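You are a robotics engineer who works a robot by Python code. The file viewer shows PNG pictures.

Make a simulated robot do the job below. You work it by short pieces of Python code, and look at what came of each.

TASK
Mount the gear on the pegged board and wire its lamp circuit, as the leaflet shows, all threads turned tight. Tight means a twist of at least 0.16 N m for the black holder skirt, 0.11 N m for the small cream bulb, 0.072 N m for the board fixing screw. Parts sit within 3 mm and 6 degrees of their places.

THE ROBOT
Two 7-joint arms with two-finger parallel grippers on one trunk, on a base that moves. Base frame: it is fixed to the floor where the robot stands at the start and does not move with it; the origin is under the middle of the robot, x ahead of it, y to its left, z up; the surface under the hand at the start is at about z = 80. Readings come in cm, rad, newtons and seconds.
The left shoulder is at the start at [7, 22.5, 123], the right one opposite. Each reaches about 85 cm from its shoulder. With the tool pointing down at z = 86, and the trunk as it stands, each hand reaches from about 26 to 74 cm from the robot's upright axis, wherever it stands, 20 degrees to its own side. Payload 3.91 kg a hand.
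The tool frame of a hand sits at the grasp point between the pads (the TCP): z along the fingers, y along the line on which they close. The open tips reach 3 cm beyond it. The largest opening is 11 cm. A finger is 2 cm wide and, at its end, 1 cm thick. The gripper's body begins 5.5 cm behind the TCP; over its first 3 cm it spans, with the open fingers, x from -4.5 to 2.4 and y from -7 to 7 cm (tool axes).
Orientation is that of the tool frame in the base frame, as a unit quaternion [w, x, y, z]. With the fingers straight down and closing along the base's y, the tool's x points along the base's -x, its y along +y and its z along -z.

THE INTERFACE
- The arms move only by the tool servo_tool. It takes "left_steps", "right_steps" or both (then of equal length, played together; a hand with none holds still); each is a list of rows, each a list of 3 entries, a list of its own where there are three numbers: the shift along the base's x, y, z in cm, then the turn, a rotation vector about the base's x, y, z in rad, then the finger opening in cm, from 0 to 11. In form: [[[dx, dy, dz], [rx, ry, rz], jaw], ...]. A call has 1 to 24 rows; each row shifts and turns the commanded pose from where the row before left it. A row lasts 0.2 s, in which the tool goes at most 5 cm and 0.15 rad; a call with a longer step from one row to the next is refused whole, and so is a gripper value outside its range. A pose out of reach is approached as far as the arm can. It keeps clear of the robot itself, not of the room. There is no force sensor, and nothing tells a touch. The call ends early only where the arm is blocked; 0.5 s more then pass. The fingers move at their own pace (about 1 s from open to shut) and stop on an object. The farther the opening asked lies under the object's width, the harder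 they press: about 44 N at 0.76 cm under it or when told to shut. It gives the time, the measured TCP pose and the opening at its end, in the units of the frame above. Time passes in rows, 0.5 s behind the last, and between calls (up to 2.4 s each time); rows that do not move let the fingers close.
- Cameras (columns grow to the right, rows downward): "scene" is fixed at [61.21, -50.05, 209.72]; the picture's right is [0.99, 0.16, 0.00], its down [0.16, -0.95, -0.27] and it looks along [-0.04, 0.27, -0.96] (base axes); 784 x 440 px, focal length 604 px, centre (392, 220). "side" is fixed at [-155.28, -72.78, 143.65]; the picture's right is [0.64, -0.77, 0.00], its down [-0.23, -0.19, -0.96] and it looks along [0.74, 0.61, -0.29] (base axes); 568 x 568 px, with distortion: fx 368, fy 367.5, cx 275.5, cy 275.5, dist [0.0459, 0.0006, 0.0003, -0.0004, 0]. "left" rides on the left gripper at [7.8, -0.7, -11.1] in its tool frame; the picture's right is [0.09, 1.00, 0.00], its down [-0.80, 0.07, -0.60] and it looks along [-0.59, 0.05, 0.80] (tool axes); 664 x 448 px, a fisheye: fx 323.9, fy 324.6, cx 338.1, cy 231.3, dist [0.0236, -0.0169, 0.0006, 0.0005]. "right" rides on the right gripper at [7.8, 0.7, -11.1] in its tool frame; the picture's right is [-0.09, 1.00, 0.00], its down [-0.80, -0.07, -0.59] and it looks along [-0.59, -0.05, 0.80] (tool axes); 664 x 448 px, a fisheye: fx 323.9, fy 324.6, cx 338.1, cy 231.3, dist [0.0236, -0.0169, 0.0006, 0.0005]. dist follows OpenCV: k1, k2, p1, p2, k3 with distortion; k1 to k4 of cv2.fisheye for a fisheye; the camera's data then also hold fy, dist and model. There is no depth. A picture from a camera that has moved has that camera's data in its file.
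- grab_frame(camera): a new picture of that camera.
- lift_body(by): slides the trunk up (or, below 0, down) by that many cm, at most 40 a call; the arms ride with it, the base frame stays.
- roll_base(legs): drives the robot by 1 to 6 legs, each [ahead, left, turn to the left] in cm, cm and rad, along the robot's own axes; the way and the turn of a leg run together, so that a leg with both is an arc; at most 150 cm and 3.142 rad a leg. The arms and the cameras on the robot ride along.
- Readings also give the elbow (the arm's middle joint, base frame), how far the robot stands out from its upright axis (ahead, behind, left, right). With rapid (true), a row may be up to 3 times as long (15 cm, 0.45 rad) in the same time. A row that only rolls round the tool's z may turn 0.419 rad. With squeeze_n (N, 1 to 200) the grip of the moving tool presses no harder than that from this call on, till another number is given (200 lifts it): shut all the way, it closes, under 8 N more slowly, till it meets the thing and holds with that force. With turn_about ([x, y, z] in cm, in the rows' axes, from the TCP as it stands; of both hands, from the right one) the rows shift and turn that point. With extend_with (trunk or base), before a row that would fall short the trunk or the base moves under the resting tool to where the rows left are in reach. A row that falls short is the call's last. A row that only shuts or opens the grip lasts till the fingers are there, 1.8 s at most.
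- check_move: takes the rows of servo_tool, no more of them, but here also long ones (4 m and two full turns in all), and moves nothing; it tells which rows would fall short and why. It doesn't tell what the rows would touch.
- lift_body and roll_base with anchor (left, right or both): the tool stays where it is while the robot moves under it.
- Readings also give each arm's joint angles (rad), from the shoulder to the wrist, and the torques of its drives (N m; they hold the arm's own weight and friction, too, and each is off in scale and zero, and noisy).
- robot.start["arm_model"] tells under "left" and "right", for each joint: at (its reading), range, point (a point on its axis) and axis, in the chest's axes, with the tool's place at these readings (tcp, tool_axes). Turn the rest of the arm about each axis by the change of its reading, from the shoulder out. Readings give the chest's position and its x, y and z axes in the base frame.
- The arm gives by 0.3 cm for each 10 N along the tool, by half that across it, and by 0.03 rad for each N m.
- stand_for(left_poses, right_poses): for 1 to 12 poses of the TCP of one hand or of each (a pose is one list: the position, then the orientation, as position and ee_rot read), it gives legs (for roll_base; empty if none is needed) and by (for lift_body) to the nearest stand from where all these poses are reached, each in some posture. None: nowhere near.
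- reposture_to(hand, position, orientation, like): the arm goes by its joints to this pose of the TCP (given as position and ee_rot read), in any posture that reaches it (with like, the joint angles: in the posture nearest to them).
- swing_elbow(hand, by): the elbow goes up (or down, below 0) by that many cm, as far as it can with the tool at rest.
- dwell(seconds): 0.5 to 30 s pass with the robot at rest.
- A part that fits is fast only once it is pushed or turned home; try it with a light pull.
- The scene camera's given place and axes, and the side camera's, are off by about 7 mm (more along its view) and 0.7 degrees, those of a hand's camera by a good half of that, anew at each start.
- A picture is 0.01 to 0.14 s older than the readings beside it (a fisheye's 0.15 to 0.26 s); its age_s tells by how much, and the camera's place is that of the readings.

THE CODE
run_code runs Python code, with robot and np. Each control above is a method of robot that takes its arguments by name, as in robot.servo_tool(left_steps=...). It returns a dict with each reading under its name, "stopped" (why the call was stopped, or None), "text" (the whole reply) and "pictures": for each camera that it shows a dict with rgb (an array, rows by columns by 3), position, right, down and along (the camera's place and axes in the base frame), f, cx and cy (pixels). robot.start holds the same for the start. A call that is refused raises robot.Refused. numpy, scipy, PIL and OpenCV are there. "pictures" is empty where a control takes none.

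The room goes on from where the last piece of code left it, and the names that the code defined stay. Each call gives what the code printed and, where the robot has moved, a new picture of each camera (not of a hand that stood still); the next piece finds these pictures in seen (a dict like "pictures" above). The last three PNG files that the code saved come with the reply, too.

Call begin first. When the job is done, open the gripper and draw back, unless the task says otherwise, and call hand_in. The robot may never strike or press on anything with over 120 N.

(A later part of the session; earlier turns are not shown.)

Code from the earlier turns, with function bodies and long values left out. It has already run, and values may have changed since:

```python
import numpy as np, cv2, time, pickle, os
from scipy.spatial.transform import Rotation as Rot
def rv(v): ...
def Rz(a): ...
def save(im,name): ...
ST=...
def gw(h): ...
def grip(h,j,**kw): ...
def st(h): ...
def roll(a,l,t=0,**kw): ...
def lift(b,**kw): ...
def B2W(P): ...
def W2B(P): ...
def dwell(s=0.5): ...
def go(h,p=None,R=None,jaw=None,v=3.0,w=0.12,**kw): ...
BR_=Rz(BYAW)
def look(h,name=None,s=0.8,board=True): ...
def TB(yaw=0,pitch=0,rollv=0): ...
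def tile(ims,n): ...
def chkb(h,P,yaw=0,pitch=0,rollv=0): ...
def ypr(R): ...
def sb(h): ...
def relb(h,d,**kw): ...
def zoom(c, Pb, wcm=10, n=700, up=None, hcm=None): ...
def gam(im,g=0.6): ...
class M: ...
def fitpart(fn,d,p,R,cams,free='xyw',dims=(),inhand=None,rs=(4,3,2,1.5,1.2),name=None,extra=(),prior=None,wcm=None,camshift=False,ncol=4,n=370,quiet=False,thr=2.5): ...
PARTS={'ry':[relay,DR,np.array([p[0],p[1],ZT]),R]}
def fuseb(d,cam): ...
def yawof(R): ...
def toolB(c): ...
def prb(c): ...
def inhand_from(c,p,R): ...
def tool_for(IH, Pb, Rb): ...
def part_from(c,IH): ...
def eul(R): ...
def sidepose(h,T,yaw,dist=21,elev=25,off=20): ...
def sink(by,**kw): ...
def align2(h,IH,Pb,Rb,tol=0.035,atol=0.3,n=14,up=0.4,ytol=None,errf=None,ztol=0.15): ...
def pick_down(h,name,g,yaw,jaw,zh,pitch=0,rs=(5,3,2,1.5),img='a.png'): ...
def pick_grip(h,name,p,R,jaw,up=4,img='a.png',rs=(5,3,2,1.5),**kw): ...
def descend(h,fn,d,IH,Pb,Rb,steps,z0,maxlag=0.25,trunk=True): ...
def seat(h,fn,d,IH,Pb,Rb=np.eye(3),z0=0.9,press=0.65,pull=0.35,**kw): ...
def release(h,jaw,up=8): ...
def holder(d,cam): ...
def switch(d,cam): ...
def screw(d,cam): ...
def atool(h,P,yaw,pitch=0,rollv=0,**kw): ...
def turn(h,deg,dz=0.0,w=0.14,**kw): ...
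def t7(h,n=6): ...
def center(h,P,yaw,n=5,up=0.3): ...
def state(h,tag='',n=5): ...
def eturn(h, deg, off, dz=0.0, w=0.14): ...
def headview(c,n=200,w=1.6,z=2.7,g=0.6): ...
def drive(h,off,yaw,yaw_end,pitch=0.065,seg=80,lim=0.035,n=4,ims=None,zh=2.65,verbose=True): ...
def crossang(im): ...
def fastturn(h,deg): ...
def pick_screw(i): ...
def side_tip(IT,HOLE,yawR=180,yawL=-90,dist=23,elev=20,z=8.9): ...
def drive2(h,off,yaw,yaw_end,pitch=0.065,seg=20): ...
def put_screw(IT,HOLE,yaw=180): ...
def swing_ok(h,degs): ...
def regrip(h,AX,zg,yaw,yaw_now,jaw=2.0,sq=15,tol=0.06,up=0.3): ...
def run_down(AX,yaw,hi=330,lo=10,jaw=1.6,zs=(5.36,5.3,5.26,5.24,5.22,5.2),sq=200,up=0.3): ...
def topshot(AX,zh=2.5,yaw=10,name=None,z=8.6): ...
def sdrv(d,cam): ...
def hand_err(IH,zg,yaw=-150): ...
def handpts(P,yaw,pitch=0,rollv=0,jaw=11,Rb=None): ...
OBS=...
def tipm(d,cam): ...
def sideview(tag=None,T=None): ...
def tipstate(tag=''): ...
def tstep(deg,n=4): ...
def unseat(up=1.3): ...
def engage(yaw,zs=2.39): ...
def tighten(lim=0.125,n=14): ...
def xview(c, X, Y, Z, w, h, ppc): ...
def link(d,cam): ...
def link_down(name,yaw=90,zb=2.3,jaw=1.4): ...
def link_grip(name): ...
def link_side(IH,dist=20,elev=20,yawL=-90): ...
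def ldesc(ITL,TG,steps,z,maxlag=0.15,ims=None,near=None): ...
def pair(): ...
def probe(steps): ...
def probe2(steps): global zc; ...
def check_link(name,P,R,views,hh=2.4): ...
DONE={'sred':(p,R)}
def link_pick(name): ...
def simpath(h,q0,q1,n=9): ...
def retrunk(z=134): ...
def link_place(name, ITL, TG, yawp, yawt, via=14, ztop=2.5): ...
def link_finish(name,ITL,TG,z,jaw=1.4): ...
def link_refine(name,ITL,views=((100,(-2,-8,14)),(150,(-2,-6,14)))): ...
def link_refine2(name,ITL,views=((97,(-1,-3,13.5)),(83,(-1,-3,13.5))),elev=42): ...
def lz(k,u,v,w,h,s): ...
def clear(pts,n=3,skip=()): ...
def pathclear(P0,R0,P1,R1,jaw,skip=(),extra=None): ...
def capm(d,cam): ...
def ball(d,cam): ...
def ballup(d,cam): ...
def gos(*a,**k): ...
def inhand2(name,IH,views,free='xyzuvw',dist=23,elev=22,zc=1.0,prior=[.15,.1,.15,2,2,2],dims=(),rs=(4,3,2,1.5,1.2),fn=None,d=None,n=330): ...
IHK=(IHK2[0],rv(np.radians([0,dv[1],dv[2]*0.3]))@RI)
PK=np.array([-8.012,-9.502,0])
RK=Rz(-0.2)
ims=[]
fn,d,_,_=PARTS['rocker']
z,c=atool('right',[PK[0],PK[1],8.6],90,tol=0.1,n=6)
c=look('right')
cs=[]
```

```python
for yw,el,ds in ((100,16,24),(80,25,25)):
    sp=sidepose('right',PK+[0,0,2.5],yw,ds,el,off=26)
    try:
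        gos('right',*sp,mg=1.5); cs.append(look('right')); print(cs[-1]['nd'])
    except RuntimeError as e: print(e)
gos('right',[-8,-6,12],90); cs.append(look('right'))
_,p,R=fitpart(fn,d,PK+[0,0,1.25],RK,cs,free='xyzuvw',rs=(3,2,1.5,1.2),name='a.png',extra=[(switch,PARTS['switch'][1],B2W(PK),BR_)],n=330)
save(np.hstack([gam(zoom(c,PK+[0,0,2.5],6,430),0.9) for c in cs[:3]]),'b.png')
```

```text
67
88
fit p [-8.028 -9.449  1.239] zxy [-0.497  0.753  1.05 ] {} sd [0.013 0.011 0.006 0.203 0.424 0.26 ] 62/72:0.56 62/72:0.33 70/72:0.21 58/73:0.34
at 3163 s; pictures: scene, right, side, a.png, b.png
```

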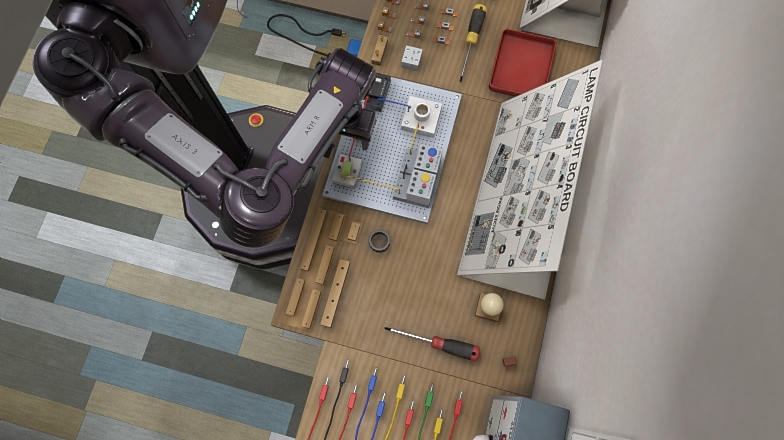

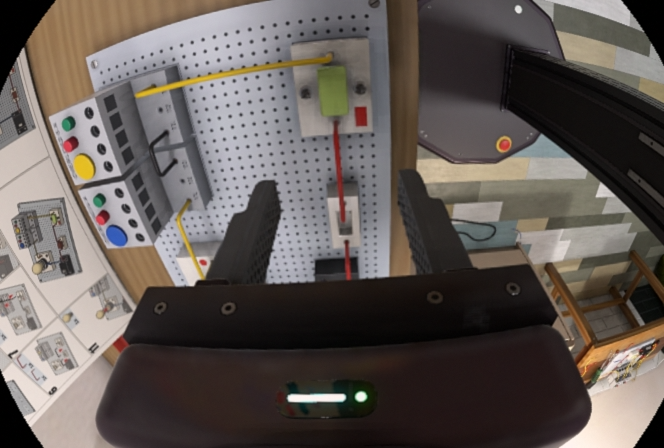

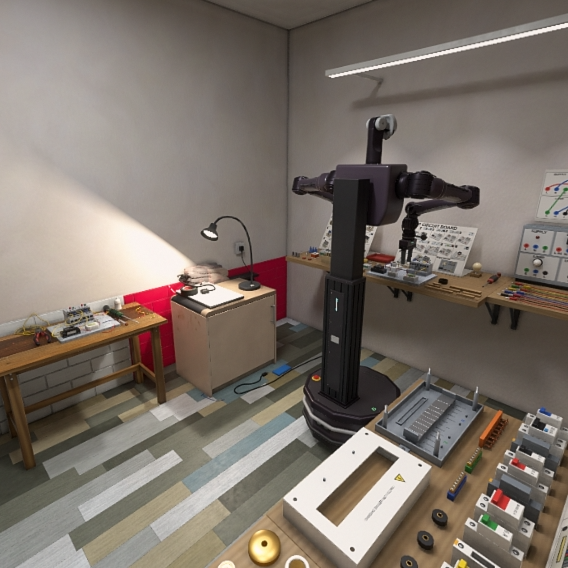

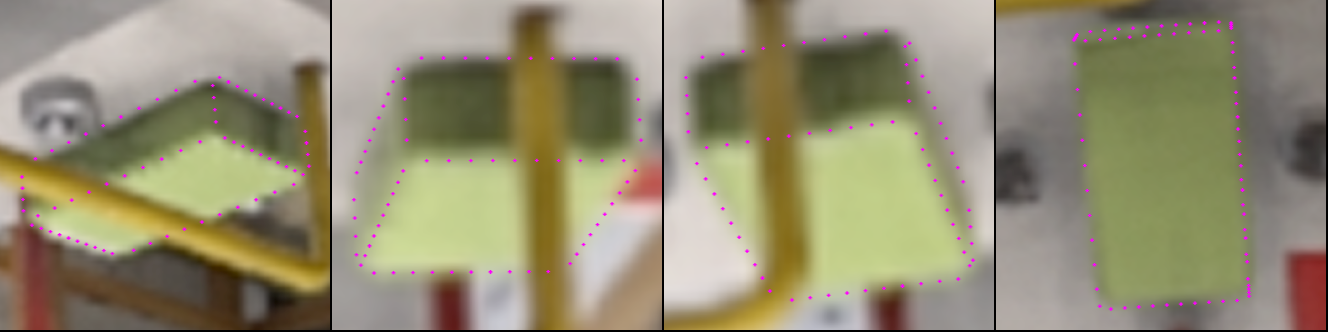

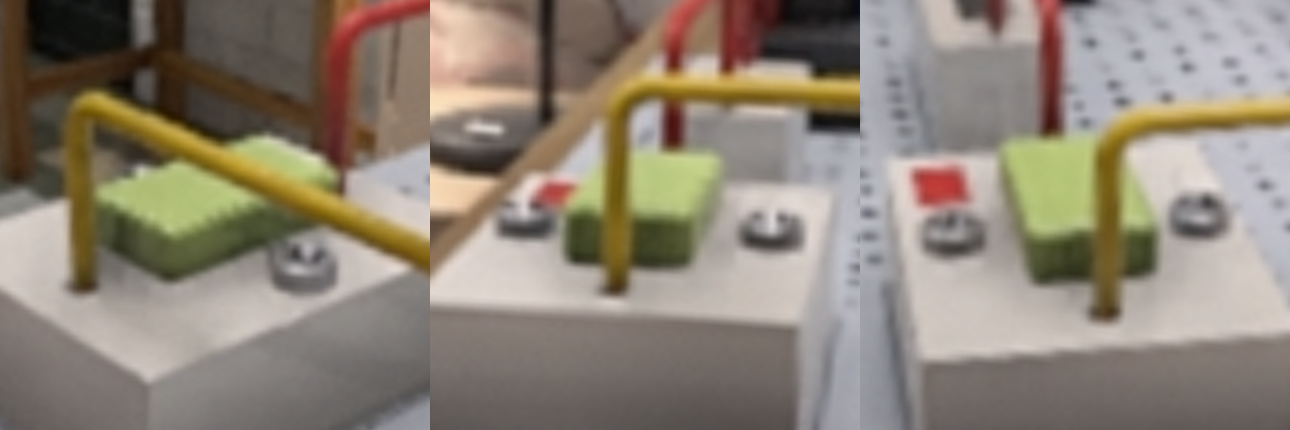

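```python
gos('right',[PK[0],PK[1],9.5],90,jaw=2.5,mg=1.0); z,c=atool('right',[PK[0]-0.01,PK[1],7.0],90,tol=0.04,n=12)
sink(-(z-5.77)+0.3); c=look('right'); sink(-(toolB(c)[0][2]-5.77)); c=look('right'); prb(c)
zc=toolB(c)[0][2]; grip('right',0.0,squeeze_n=25); c=look('right'); prb(c)
probe2([0.06,0.05,-0.11,-0.1,0.1])
```

```text
align [0.16 0.18 0.06 0.05 0.03] err [ 0.017 -0.025 -0.039] [ 0.073 -0.044  0.106] dots 161
right tool [-8.048 -9.488  5.76 ] ypr [89.894  0.082  0.059] gw 2.51 dots 154
right tool [-8.027 -9.433  5.78 ] ypr [89.903 -0.009 -0.32 ] gw 1.71 dots 154
cmd 5.82 tool [-8.03 -9.43  5.78] tq [14.7  2.6  5.9  1.4 -0.4 -0.3] 1.71
cmd 5.87 tool [-8.03 -9.43  5.78] tq [14.9  2.7  5.9  1.6 -0.4 -0.3] 1.71
cmd 5.76 tool [-8.02 -9.43  5.78] tq [14.   2.8  5.4  1.3 -0.2 -0.3] 1.67
cmd 5.66 tool [-8.02 -9.43  5.78] tq [13.3  2.5  4.9  1.2 -0.2 -0.4] 1.67
cmd 5.76 tool [-8.02 -9.43  5.78] tq [14.   2.7  5.4  1.3 -0.3 -0.3] 1.67
at 3185 s; pictures: scene, right, left, side
```

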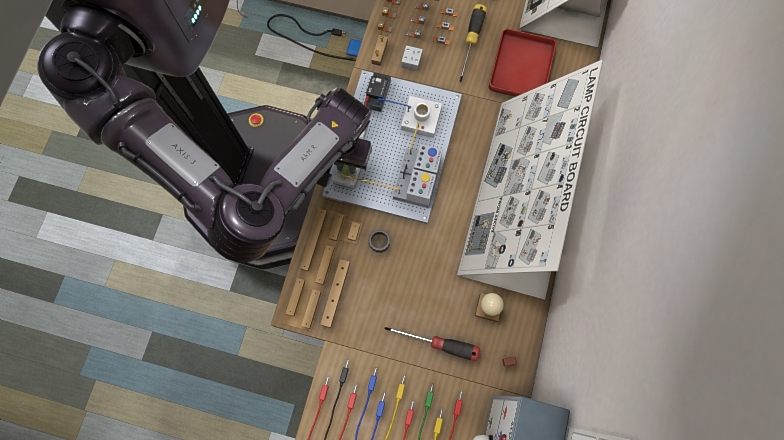

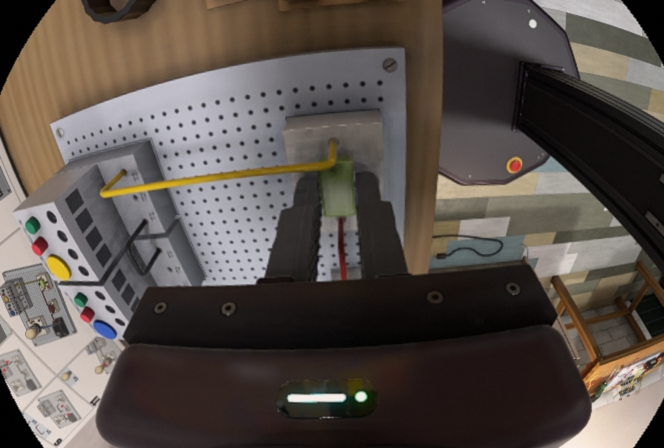

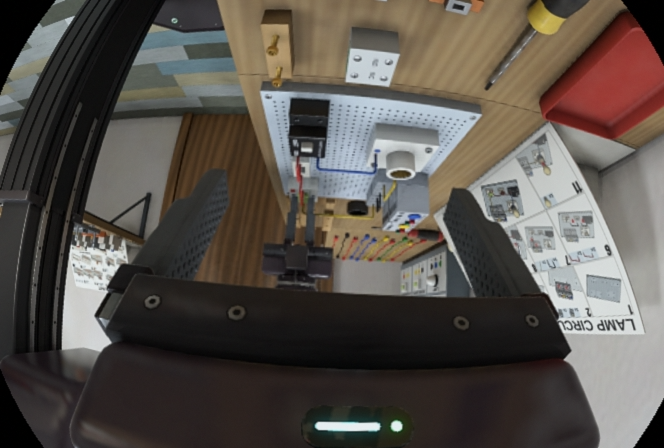

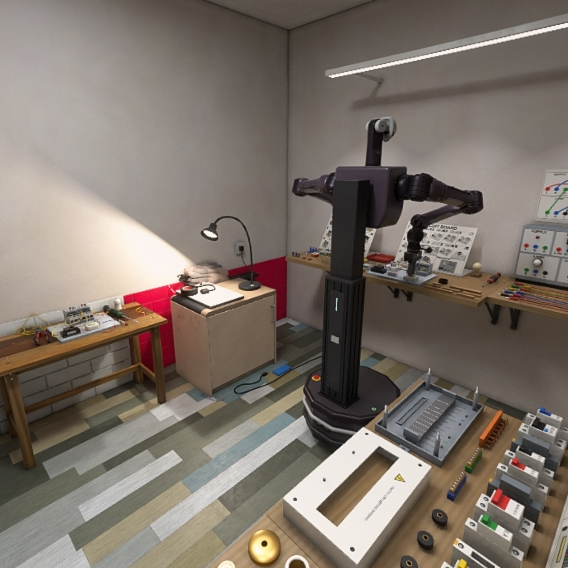

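```python
grip('right',2.5,squeeze_n=200); sink(1.0); relb('right',[0,0,6],v=1.2); retrunk()
OBS['rockerm']=(-8.9,-7.1,-11.1,-7.9,3.05); OBS['screws']=(-10.2,-5.8,-9.95,-9.05,2.65)
gos('right',[-2,-18,20],30,jaw=3); gos('left',[-14,36,24],-90,-40)
bp=W2B(np.r_[ST['robot x, y, heading'][:2],0]); roll(-32-bp[0],-19-bp[1]); print(W2B(np.r_[ST['robot x, y, heading'][:2],0])); sb('right')
fn,d,p,R=PARTS['cart']; yw=yawof(R)+90
for pt in (0,-4,-7,-10):
    Rb=BR_.T@TB(yw,pt); P=p+[0,0,1.95]-Rb[:,2]*2.3
    print(pt,P,clear(handpts(P,yw,pt,jaw=2.8),4,skip=('fuse',)),chkb('right',P,yw,pt)[:70])
```

```text
base [17.8, -13.57, -0.128] stopped None
[-32.441 -19.52  -81.395]
right B [ 10.391 -37.473  19.975] yaw,pitch,roll [29.87   0.112  0.024] gw 2.99 q [ 1.723  0.74  -1.962  1.927 -1.262  0.003  2.197] t 3194.9
0 [ 35.426 -40.164   2.85 ] [(-0.34, 'wall'), (1.4, 'shelf'), (2.22, 'panel'), (3.22, 'bulb')] right hand would fall short: row 1 (row 1: joint 3 at its end (1 is at
-4 [ 35.282 -40.234   2.844] [(0.44, 'wall'), (1.33, 'shelf'), (1.47, 'panel'), (3.22, 'bulb')] right hand would fall short: row 1 (row 1: joint 3 at its end (1 is at
-7 [ 35.174 -40.286   2.833] [(0.99, 'panel'), (1.04, 'wall'), (1.28, 'shelf'), (3.23, 'bulb')] right hand would fall short: row 1 (row 1: joint 3 at its end (1 is at
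-10 [ 35.067 -40.338   2.815] [(0.98, 'panel'), (1.23, 'shelf'), (1.65, 'wall'), (3.25, 'bulb')] right hand would fall short: row 1 (row 1: joint 3 at its end (1 is at
at 3195 s; pictures: scene, right, left, side
```

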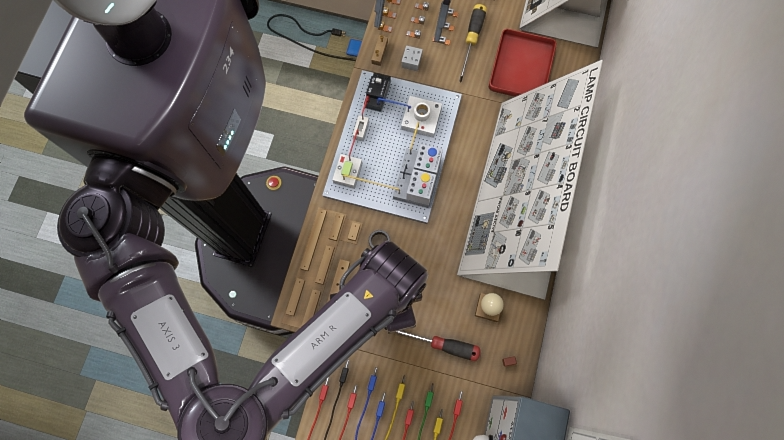

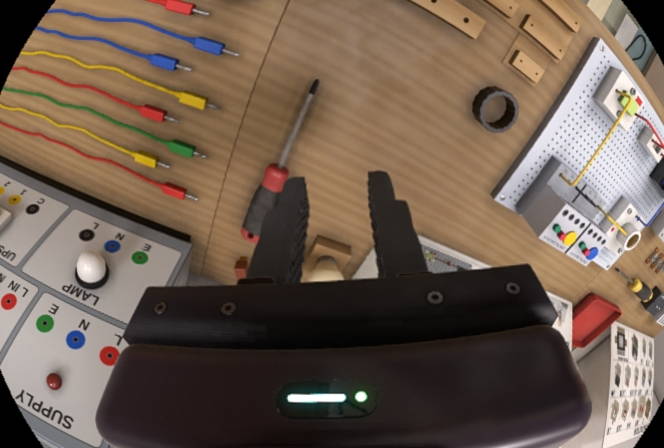

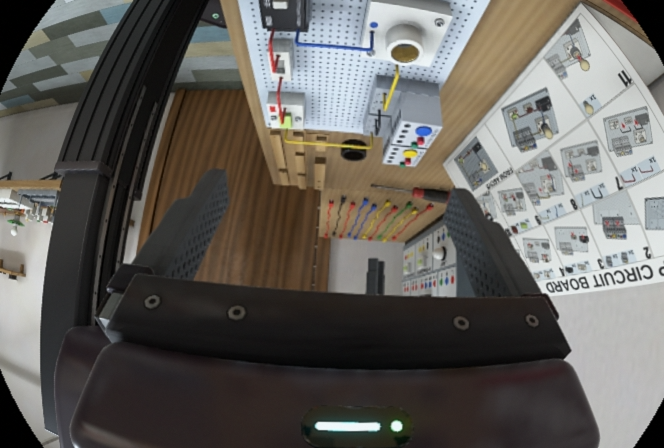

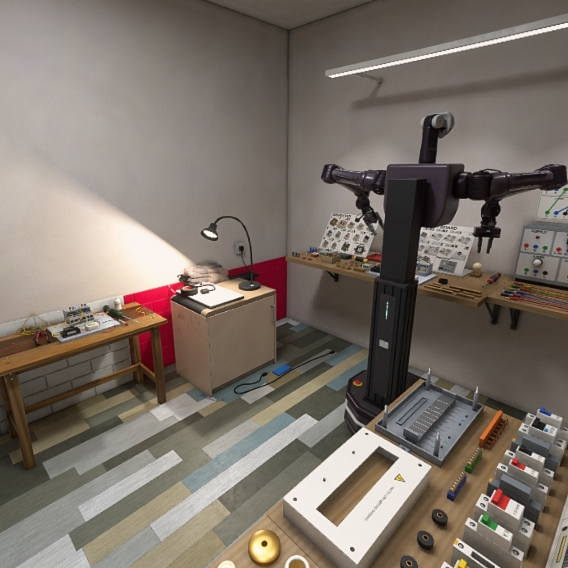

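```python
gos('left',[-2,17,36],-90,-40)
lift(-13,anchor='right'); sb('left')
yw=17; pt=-10; Rb=BR_.T@TB(yw,pt)
G=p+[0,0,2.0]+Rz(yw)@[0.25,0,0]; P=G-Rb[:,2]*2.3
print(P,clear(handpts(P,yw,pt,jaw=3.2),4,skip=('fuse',)),chkb('right',P,yw,pt)[:200])
gos('right',P+[-3,0,10],yw,pt,jaw=3.2); gos('right',P+[0,0,3.2],yw,pt,skip=('fuse',),v=1.5)
c=look('right'); _,p1,R1=fitpart(fn,d,p,R,[c],free='xyw',rs=(3,2,1.5),name='a.png',n=350); sb('right')
```

```text
chest [18.02, -13.27, 120.91] None
left B [-2.074 17.143 23.035] yaw,pitch,roll [-89.925 -40.008  -0.143] gw 10.98 q [ 0.963  1.99  -0.958  2.086 -1.285  0.904  0.319] t 3198.8
[ 35.283 -40.208   2.865] [(1.28, 'shelf'), (1.73, 'panel'), (1.92, 'wall'), (3.01, 'bulb')] every row is in reach
fit p [ 35.505 -40.208  -1.4  ] zxy [-65.139   0.      0.   ] {} sd [0.007 0.008 0.    0.    0.    0.444] 87/88:0.46
right B [ 35.463 -40.314   6.045] yaw,pitch,roll [ 16.914 -10.032   0.086] gw 3.2 q [ 1.635  0.257 -2.142  0.775 -1.023  0.379  1.911] t 3203.8
at 3204 s; pictures: scene, right, left, side, a.png
```

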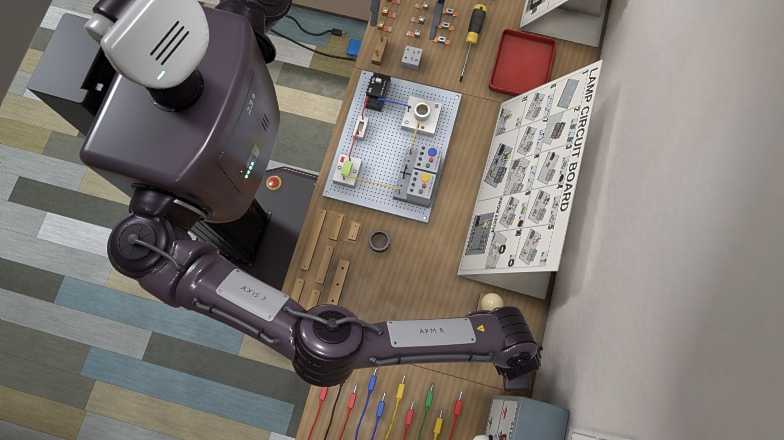

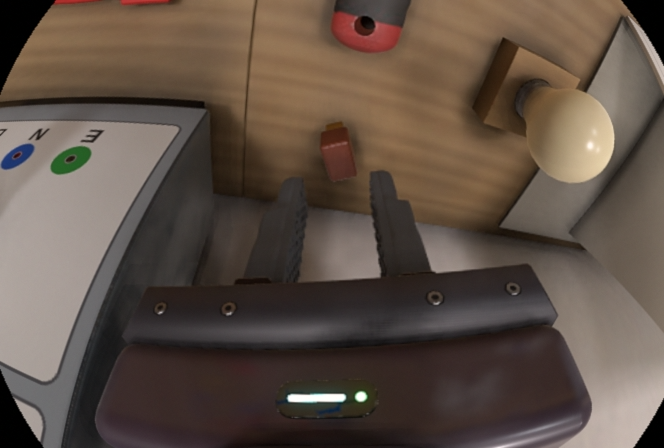

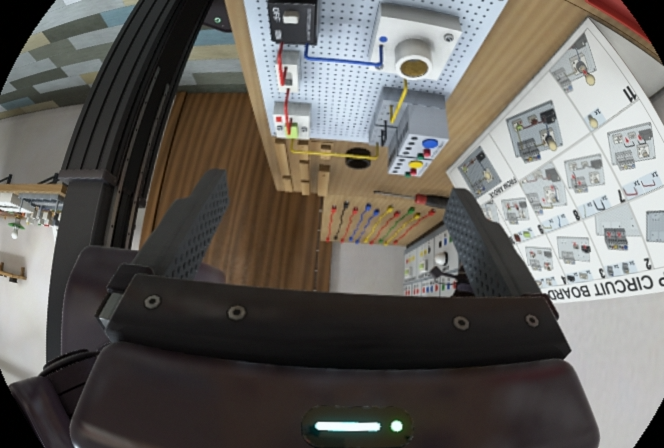

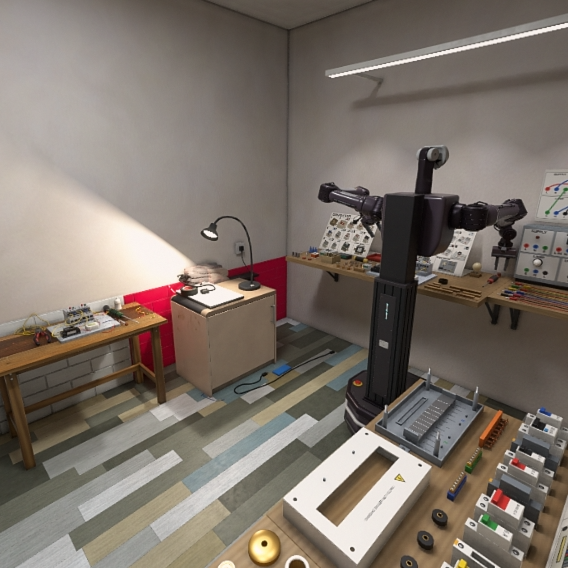

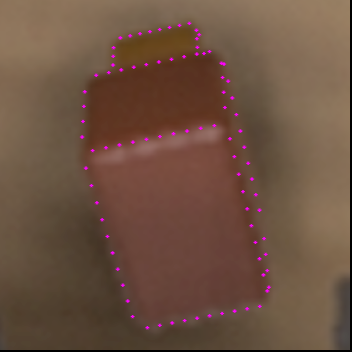

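```python
p=(p+p1)/2; yw=21; Rb=BR_.T@TB(yw,pt); G=p+[0,0,2.2]+Rz(yw)@[0.22,0,0]; P=G-Rb[:,2]*2.3
print(P,clear(handpts(P,yw,pt,jaw=3.2),4,skip=('fuse',)))
gos('right',P+[0,0,1.8],yw,pt,skip=('fuse',),v=1.0,mg=1.0)
z,c=atool('right',P,yw,pt,tol=0.07,n=8)
_,p2,R2=fitpart(fn,d,p,R,[c],free='xyw',rs=(3,2,1.5),name='b.png',n=300); print(inhand_from(c,p2,R2)[0])
if abs(inhand_from(c,p2,R2)[0][1])<0.15:
    grip('right',2.1); grip('right',0.0,squeeze_n=10); grip('right',0.0,squeeze_n=200); c=look('right'); prb(c)
    R3=Rz(ypr(c['R'])[0]-90); _,p3,R3=fitpart(fn,d,p2,R3,[c],free='xy',rs=(3,2,1.5)); IHF=inhand_from(c,p3,R3)
    relb('right',[0,0,3],v=1); c=look('right')
    _,ip,iR=fitpart(fn,d,IHF[0],IHF[1],[c],free='xyzuvw',inhand='right',prior=[.05,.05,.05,.4,.4,.4],name='a.png',rs=(3,2,1.5)); print(IHF[0],gw('right'))
```

```text
[ 35.298 -40.25    3.065] [(1.48, 'shelf'), (1.54, 'panel'), (1.67, 'wall'), (3.28, 'bulb')]
align [0.1  0.25 0.1  0.07] err [ 0.062 -0.021  0.124] [ 0.168 -0.25  -0.024] dots 0
fit p [ 35.382 -40.169  -1.4  ] zxy [-65.044   0.      0.   ] {} sd [0.007 0.007 0.    0.    0.    0.587] 85/90:0.35
[0.576 0.009 4.305]
right tool [ 35.366 -40.244   3.027] ypr [21.062 -9.88  -0.268] gw 1.48 dots 0
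fit p [ 35.592 -40.156  -1.4  ] zxy [-68.938   0.      0.   ] {} sd [0.008 0.012 0.    0.    0.    0.   ] 56/57:0.30
fit p [0.528 0.015 4.381] zxy  {} sd [0.017 0.01  0.028 0.265 0.258 0.286] 54/56:0.24
[0.521 0.021 4.403] 1.48
at 3218 s; pictures: scene, right, side, b.png, a.png
```

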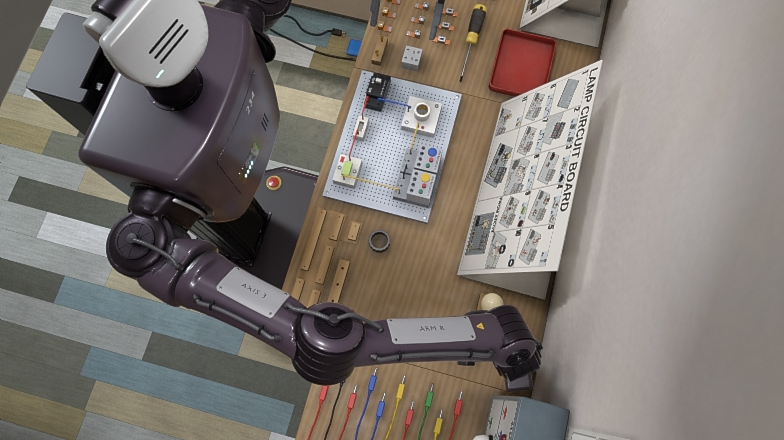

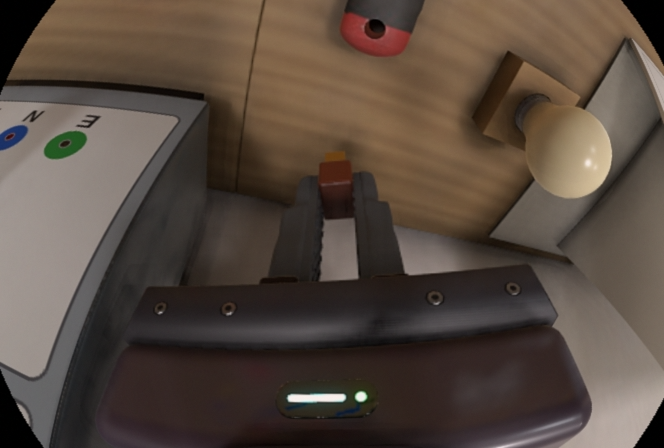

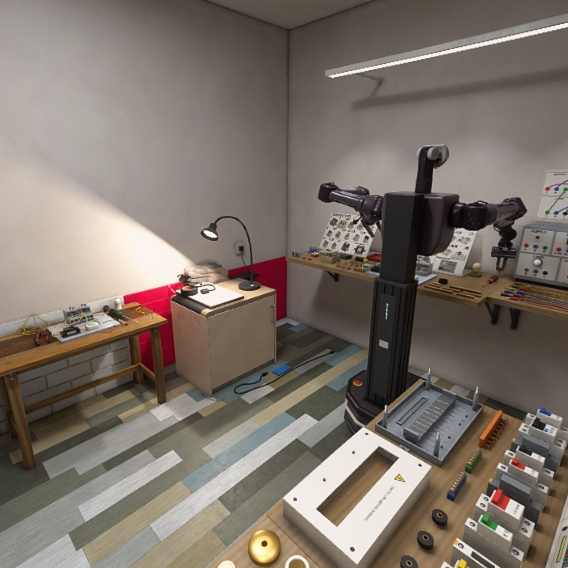

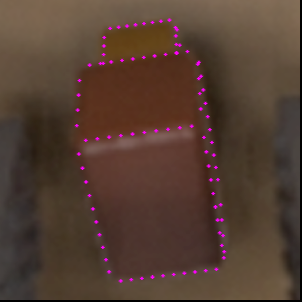

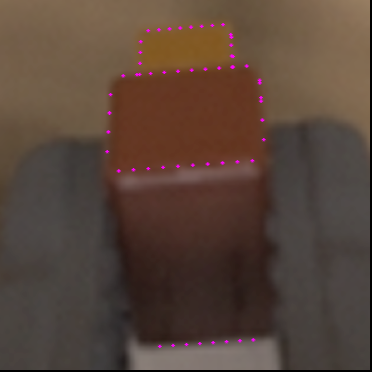

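```python
IHF=(ip,iR); del OBS['fuse']
gos('right',[32,-40.5,13],21,-10,v=1.5); gos('right',[12,-38,16],40,-10,v=2.5)
lift(134-ST['chest position'][2],anchor='right'); roll(-12.5,20); print(W2B(np.r_[ST['robot x, y, heading'][:2],0])); sb('right'); sb('left')
gos('left',[-4,30,19],-90,-40)
IHF2,cs,_=inhand2('cart',IHF,[([-2,-3,12.8],180,-10),([-2,-3,12.8],100,-10)],zc=1.2)
gos('left',[-4,30,19],-90,-40)
RI=(BR_.T@TB(90,-10)).T; dv=np.degrees(Rot.from_matrix(IHF2[1]@RI.T).as_rotvec()); print(dv)
```

```text
chest [18.1, -13.38, 134.02] None
base [7.92, 7.28, -0.115] stopped None
[-44.474   0.166 -81.395]
right B [  0.09  -17.804  16.135] yaw,pitch,roll [ 40.535 -10.169  -0.149] gw 1.48 q [ 1.754  0.798 -2.175  1.943 -0.92  -0.115  1.936] t 3227.3
left B [-14.379  37.112  36.185] yaw,pitch,roll [-89.49  -40.187  -0.121] gw 10.98 q [ 0.974  1.984 -0.965  2.084 -1.292  0.901  0.318] t 3227.3
fit p [0.598 0.006 4.288] zxy  {} sd [0.01  0.008 0.007 0.373 0.347 0.3  ] 32/32:0.30 48/57:0.22 56/56:0.18
dots [168, 169] 238 change [ 0.07  -0.009 -0.093] [0.341 0.826 0.672]
[0.105 0.983 0.7  ]
at 3247 s; pictures: scene, right, left, side, a.png
```

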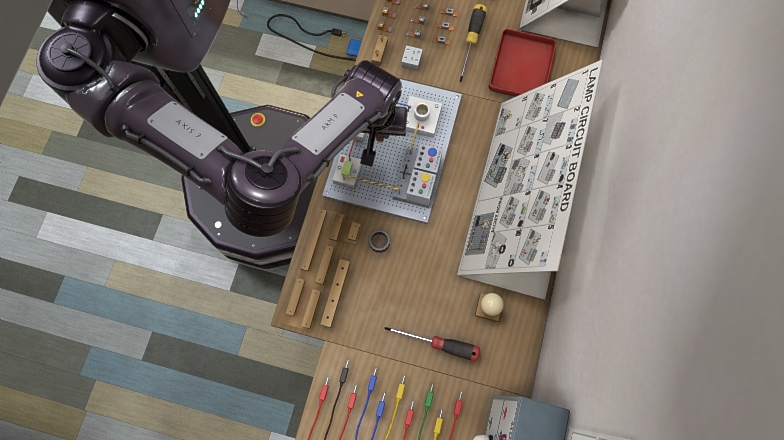

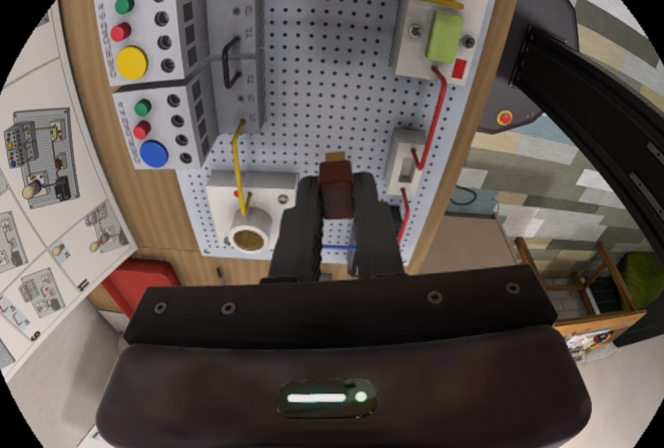

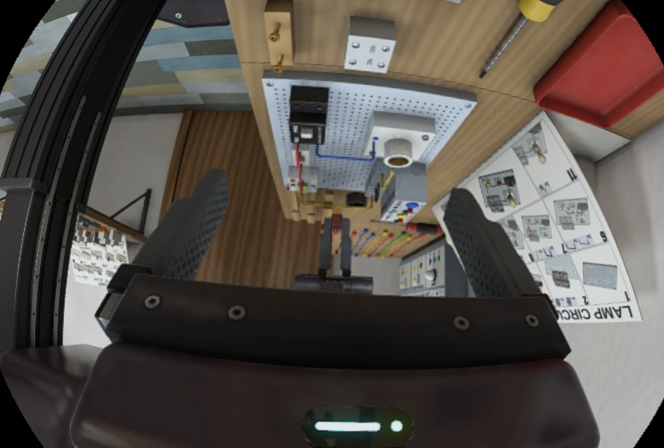

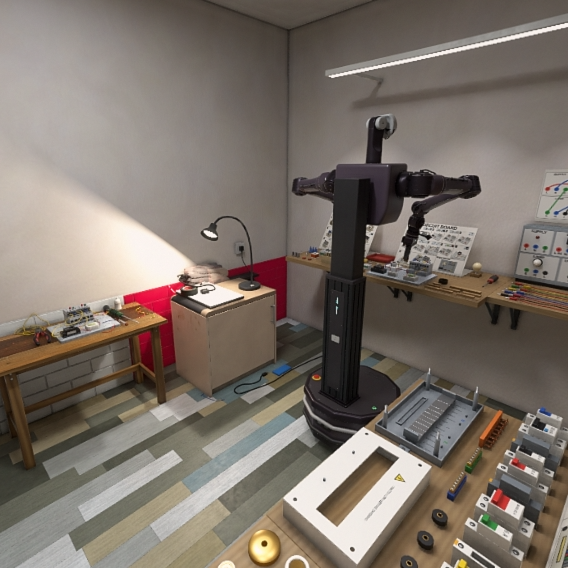

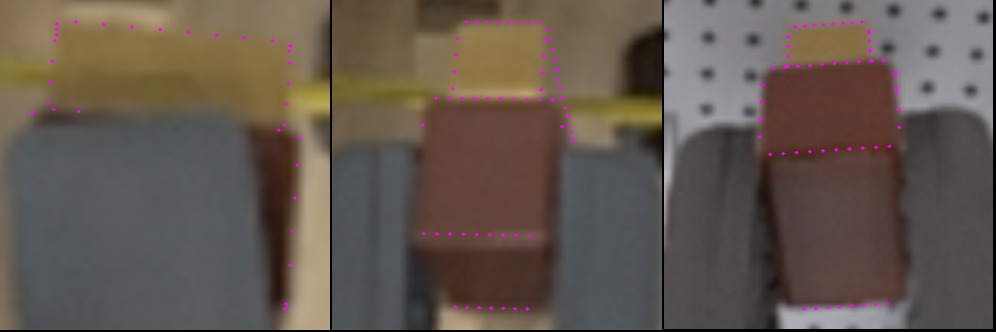

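```python
IHF=(IHF2[0],rv(np.radians([0,0.6,0.2]))@RI)
PF=np.array([-8.007,1.205,0]); RF=Rz(0.2)
tp,tR=tool_for(IHF,PF+[0,0,3.2],RF); print(tp,ypr(tR),clear(handpts(tp-[0,0,2.05],0,jaw=1.48,Rb=BR_.T@tR),4))
gos('right',tp+[0,0,4.5],*ypr(tR)); go('right',B2W(tp+[0,0,2.8]),tR,v=1.5); c=look('right'); e=tp-toolB(c)[0]; relb('right',[e[0],e[1],0]); c=look('right'); e=tp-toolB(c)[0]; print(e)
assert np.linalg.norm(e[:2])<0.25
relb('right',[0,0,e[2]],v=0.8)
z,c=align2('right',IHF,PF+[0,0,2.5],RF,tol=0.03,n=30,atol=0.6,ytol=0.5)
ims=[]; z,c=ldesc(IHF,PF,[z-2.2,0.2,0.2,0.25,0.2,0.12,0.1,0.1],z,maxlag=0.14,ims=ims); save(tile(ims,6),'a.png')
```

```text
[-8.002  1.004  7.525] [ 90.397 -10.6    -0.036] [(0.36, 'fuseb'), (0.68, 'sred'), (0.78, 'lred'), (2.49, 'board')]
[-0.033  0.048 -2.909]
align [0.18 0.11 0.04 0.06 0.13 0.06 0.04 0.01] err [0.01  0.004 0.006] [0.237 0.262 0.387] dots 242
cmd z 2.20 tip [-0.08 -0.07  2.23] gw 1.48 tq [14.   1.3  6.3  1.8  0.3  0.1]
cmd z 2.00 tip [-0.04  0.01  2.09] gw 1.48 tq [13.2  1.4  5.6  2.6  0.1  0.3]
cmd z 1.80 tip [-0.01 -0.02  1.81] gw 1.48 tq [14.   1.3  6.2  1.9  0.2  0.1]
cmd z 1.55 tip [-0.02 -0.    1.56] gw 1.48 tq [12.4  0.5  5.8  3.2  0.3  0.5]
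cmd z 1.35 tip [-0.01 -0.02  1.41] gw 1.48 tq [13.8  1.6  6.   1.5  0.2  0. ]
cmd z 1.23 tip [0.02 0.01 1.28] gw 1.48 tq [12.4  0.8  5.6  3.1  0.2  0.6]
cmd z 1.13 tip [0.02 0.01 1.28] gw 1.48 tq [11.8  1.4  4.5  2.4 -0.1  0.5]
lagging
at 3276 s; pictures: scene, right, left, side, a.png
```

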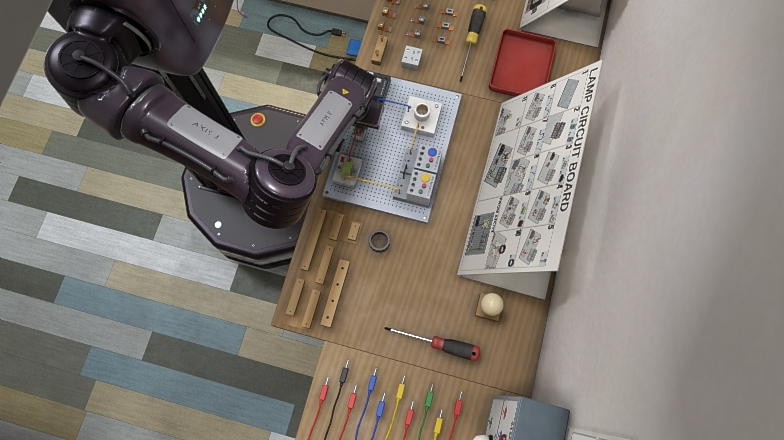

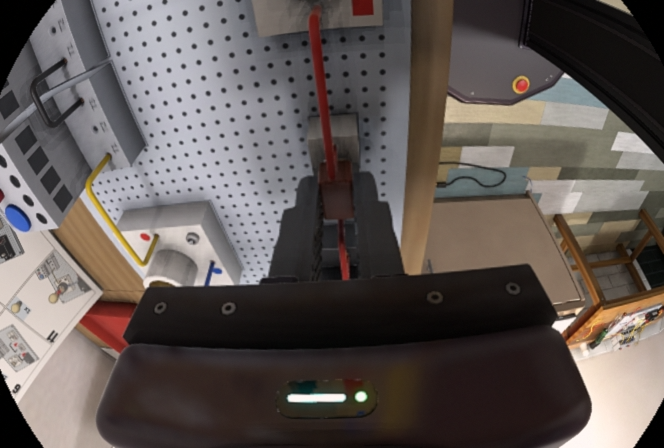

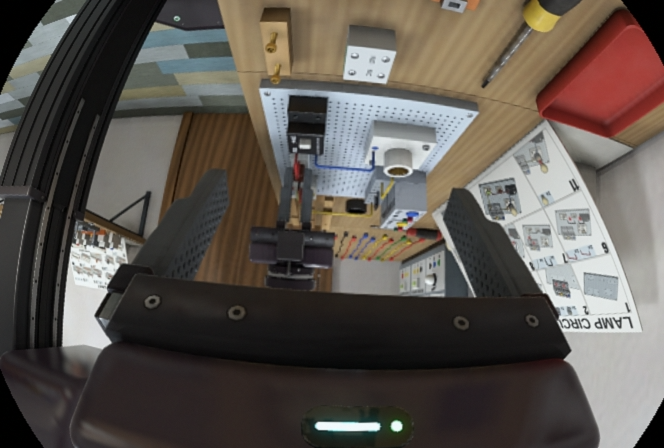

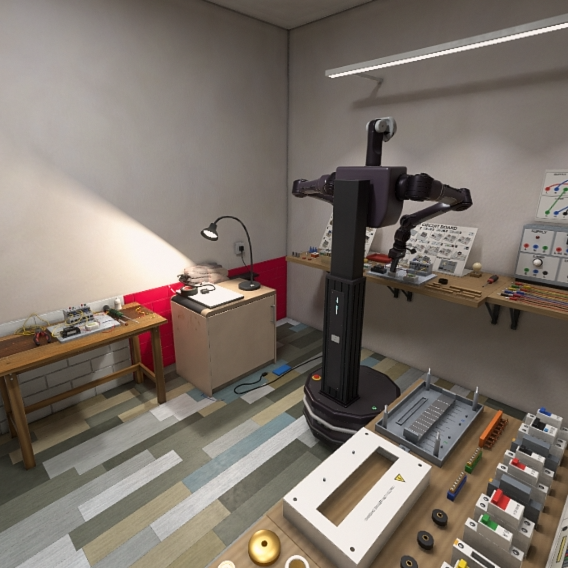

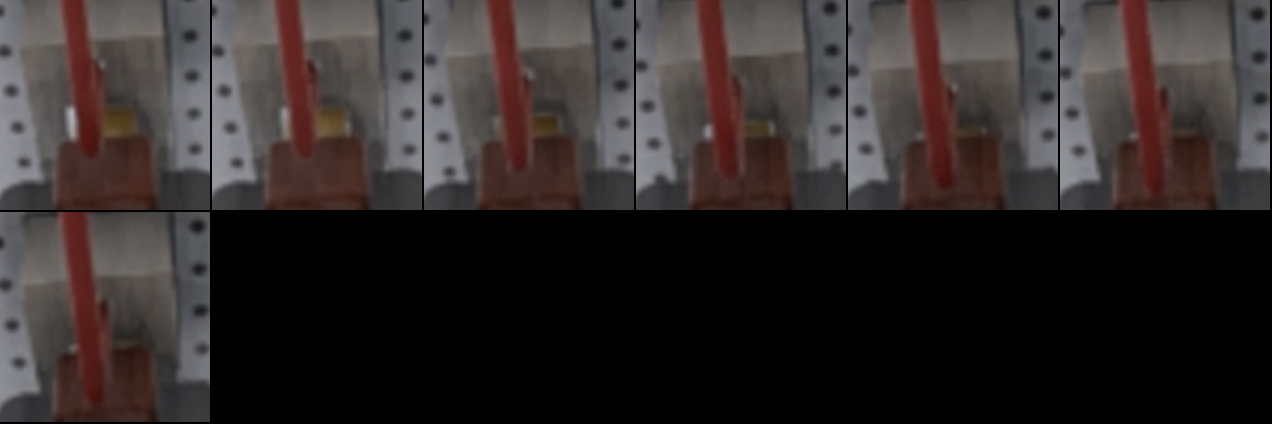

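```python
z,c=ldesc(IHF,PF,[0.2,0.2,-0.45,-0.12,-0.06,0.08],z,maxlag=9); print(eul(part_from(c,IHF)[1]))
```

```text
cmd z 0.93 tip [0.02 0.01 1.28] gw 1.48 tq [10.6  1.2  3.4  1.8 -0.   0.3]
cmd z 0.73 tip [0.02 0.01 1.28] gw 1.48 tq [9.4 1.2 2.6 1.2 0.  0.2]
cmd z 1.18 tip [0.02 0.01 1.28] gw 1.48 tq [12.2  1.3  4.9  2.6 -0.2  0.5]
cmd z 1.30 tip [0.02 0.01 1.28] gw 1.48 tq [12.8  1.2  5.3  2.9 -0.3  0.5]
cmd z 1.36 tip [0.02 0.01 1.28] gw 1.48 tq [13.3  1.4  5.8  3.2 -0.3  0.6]
cmd z 1.28 tip [0.02 0.01 1.28] gw 1.48 tq [12.9  1.3  5.2  2.8 -0.4  0.6]
[-0.226  0.007 -0.402]
at 3283 s; pictures: scene, side
```

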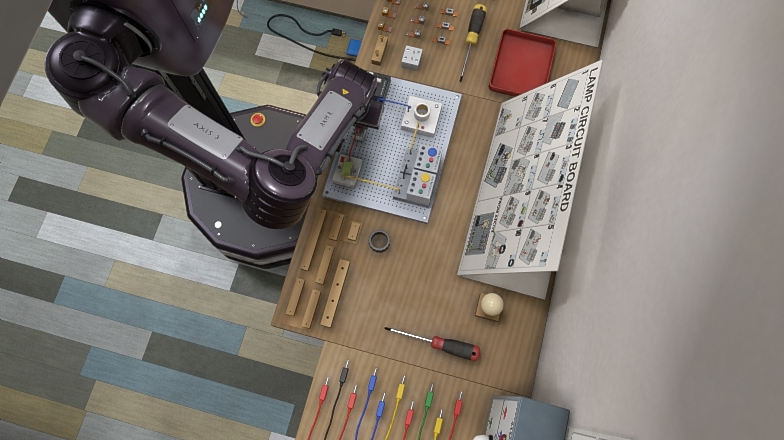

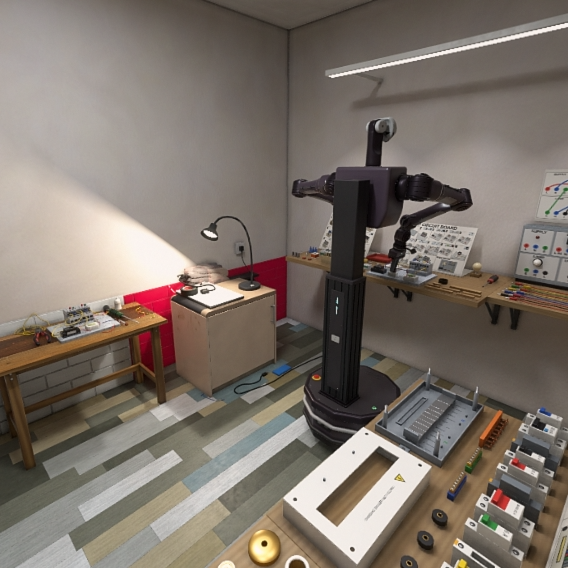

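```python
grip('right',2.4); sink(1.0); relb('right',[0,0,6],v=1.2); retrunk(); grip('right',6)
OBS['cartm']=(-8.8,-7.2,-0.05,2.45,3.95); cs=[]
for P,yw,pt in (([-7,2,12],170,-20),([-8,3,11.5],90,0),([-5,1,11.5],15,-5)):
    gos('right',P,yw,pt); cs.append(look('right'))
_,p,R=fitpart(fn,d,PF+[0,0,1.25],RF,cs,free='xyzuvw',rs=(3,2,1.5,1.2),name='a.png',extra=[(fuseb,PARTS['fuse'][1],B2W(PF),BR_)],n=330)
DONE['cart']=(p,R); RG=[]
for P,yw,pt in (([3,-22.5,9],20,0),([3,-21,10],90,0),([2,-22.5,9],180,0),([3.3,-27,7],90,-35),([0,-24,8],30,-30)):
    gos('right',P,yw,pt); RG.append(look('right'))
save(tile([gam(zoom(c,[3.3,-22.5,-0.2],7,400),0.55) for c in RG],3),'b.png'); print([c['nd'] for c in RG])
```

```text
fit p [-8.019  1.248  1.282] zxy [-0.173  1.455  0.333] {} sd [0.012 0.012 0.009 0.321 0.349 0.242] 65/72:0.29 71/72:0.27 69/72:0.19
no clear way [  3.3 -27.    7. ] 90 (1.17, 'racks')
Traceback (most recent call last):
  File "code204", line 8, in <module>
    gos('right',P,yw,pt); RG.append(look('right'))
    ~~~^^^^^^^^^^^^^^^^^
  File "code190", line 3, in gos
    if not _gos(*a,**k): raise RuntimeError('move refused')
                         ^^^^^^^^^^^^^^^^^^^^^^^^^^^^^^^^^^
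RuntimeError: move refused
at 3309 s; pictures: scene, right, left, side, a.png
```

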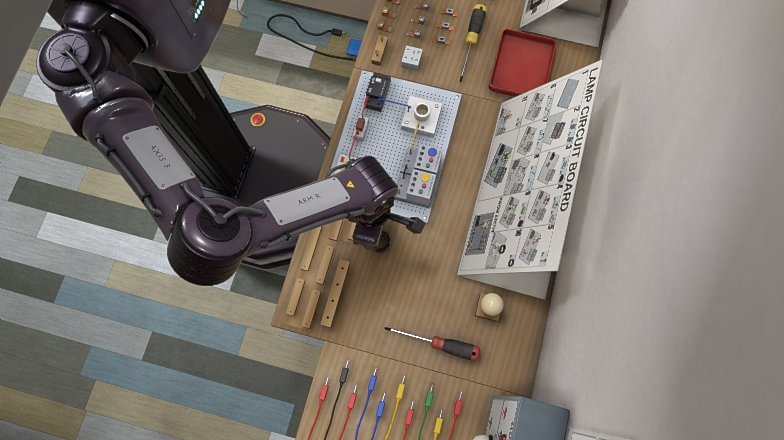

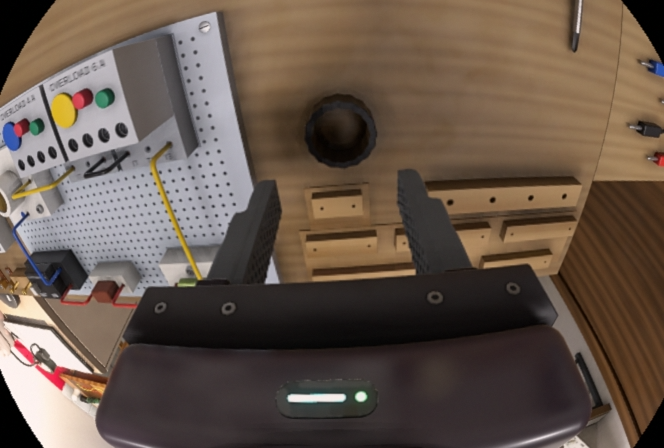

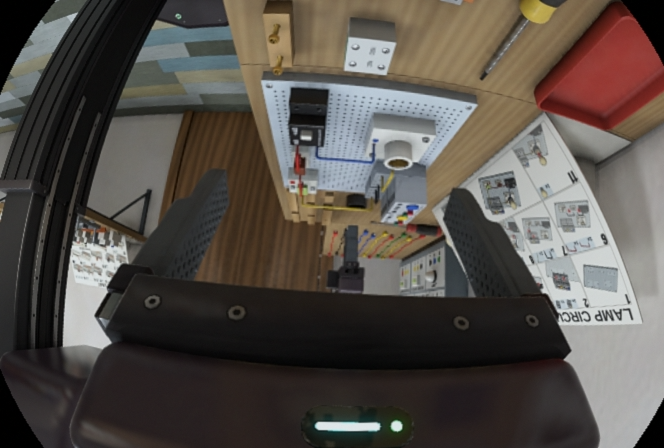

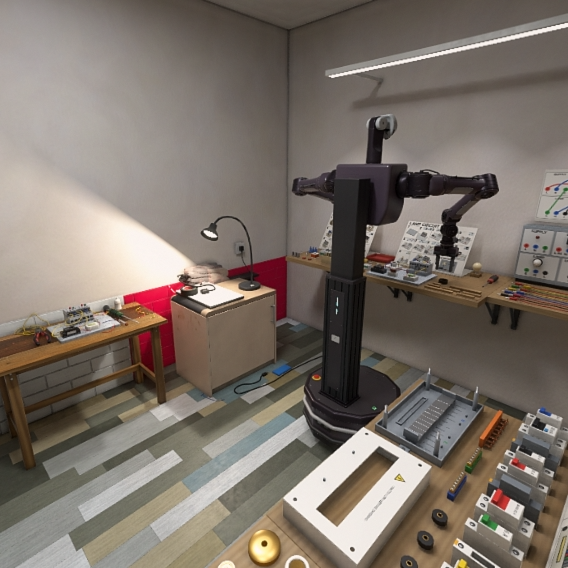

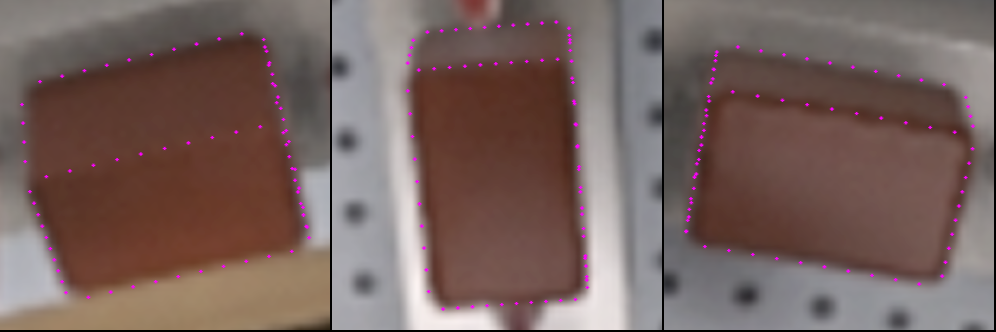

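```python
OBS['racks']=(-13,-1.5,-45,-17.5,1.0)
for P,yw,pt in (([3.3,-27,7],90,-35),([0,-25,8],40,-30)):
    gos('right',P,yw,pt); RG.append(look('right'))
save(tile([gam(zoom(c,[3.3,-22.5,-0.2],7,400),0.55) for c in RG],3),'b.png'); print([c['nd'] for c in RG])
def ring(d,cam):
    m=M(cam); m.circle(0,0,d['H'],d['R'],36); m.circle(0,0,0,d['R'],36); m.side(0,0,d['R'],0,d['H'],5)
    m.circle(0,0,d['H'],d['r'],30); m.cyls.append((0,0,d['R'],0,d['H']-0.03))
    return m
d,p,R=fitpart(ring,dict(R=2.3,r=1.85,H=2.3),[3.3,-22.5,-1.4],np.eye(3),RG,free='xy',dims=('R','r','H'),rs=(6,4,3,2,1.5),name='a.png',n=260,ncol=5,camshift=True)
PARTS['ring']=[ring,d,p,R]
```

```text
[234, 64, 192, 0, 82]
fit p [  3.002 -22.713  -1.4  ] zxy [-0.  0.  0.] {'R': 2.276, 'r': 1.835, 'H': 2.149} sd [0.004 0.005 0.    0.    0.    0.   ] 87/92:0.32 86/91:0.31 82/92:0.39 89/94:0.30 93/94:0.39
at 3316 s; pictures: scene, right, side, b.png, a.png
```

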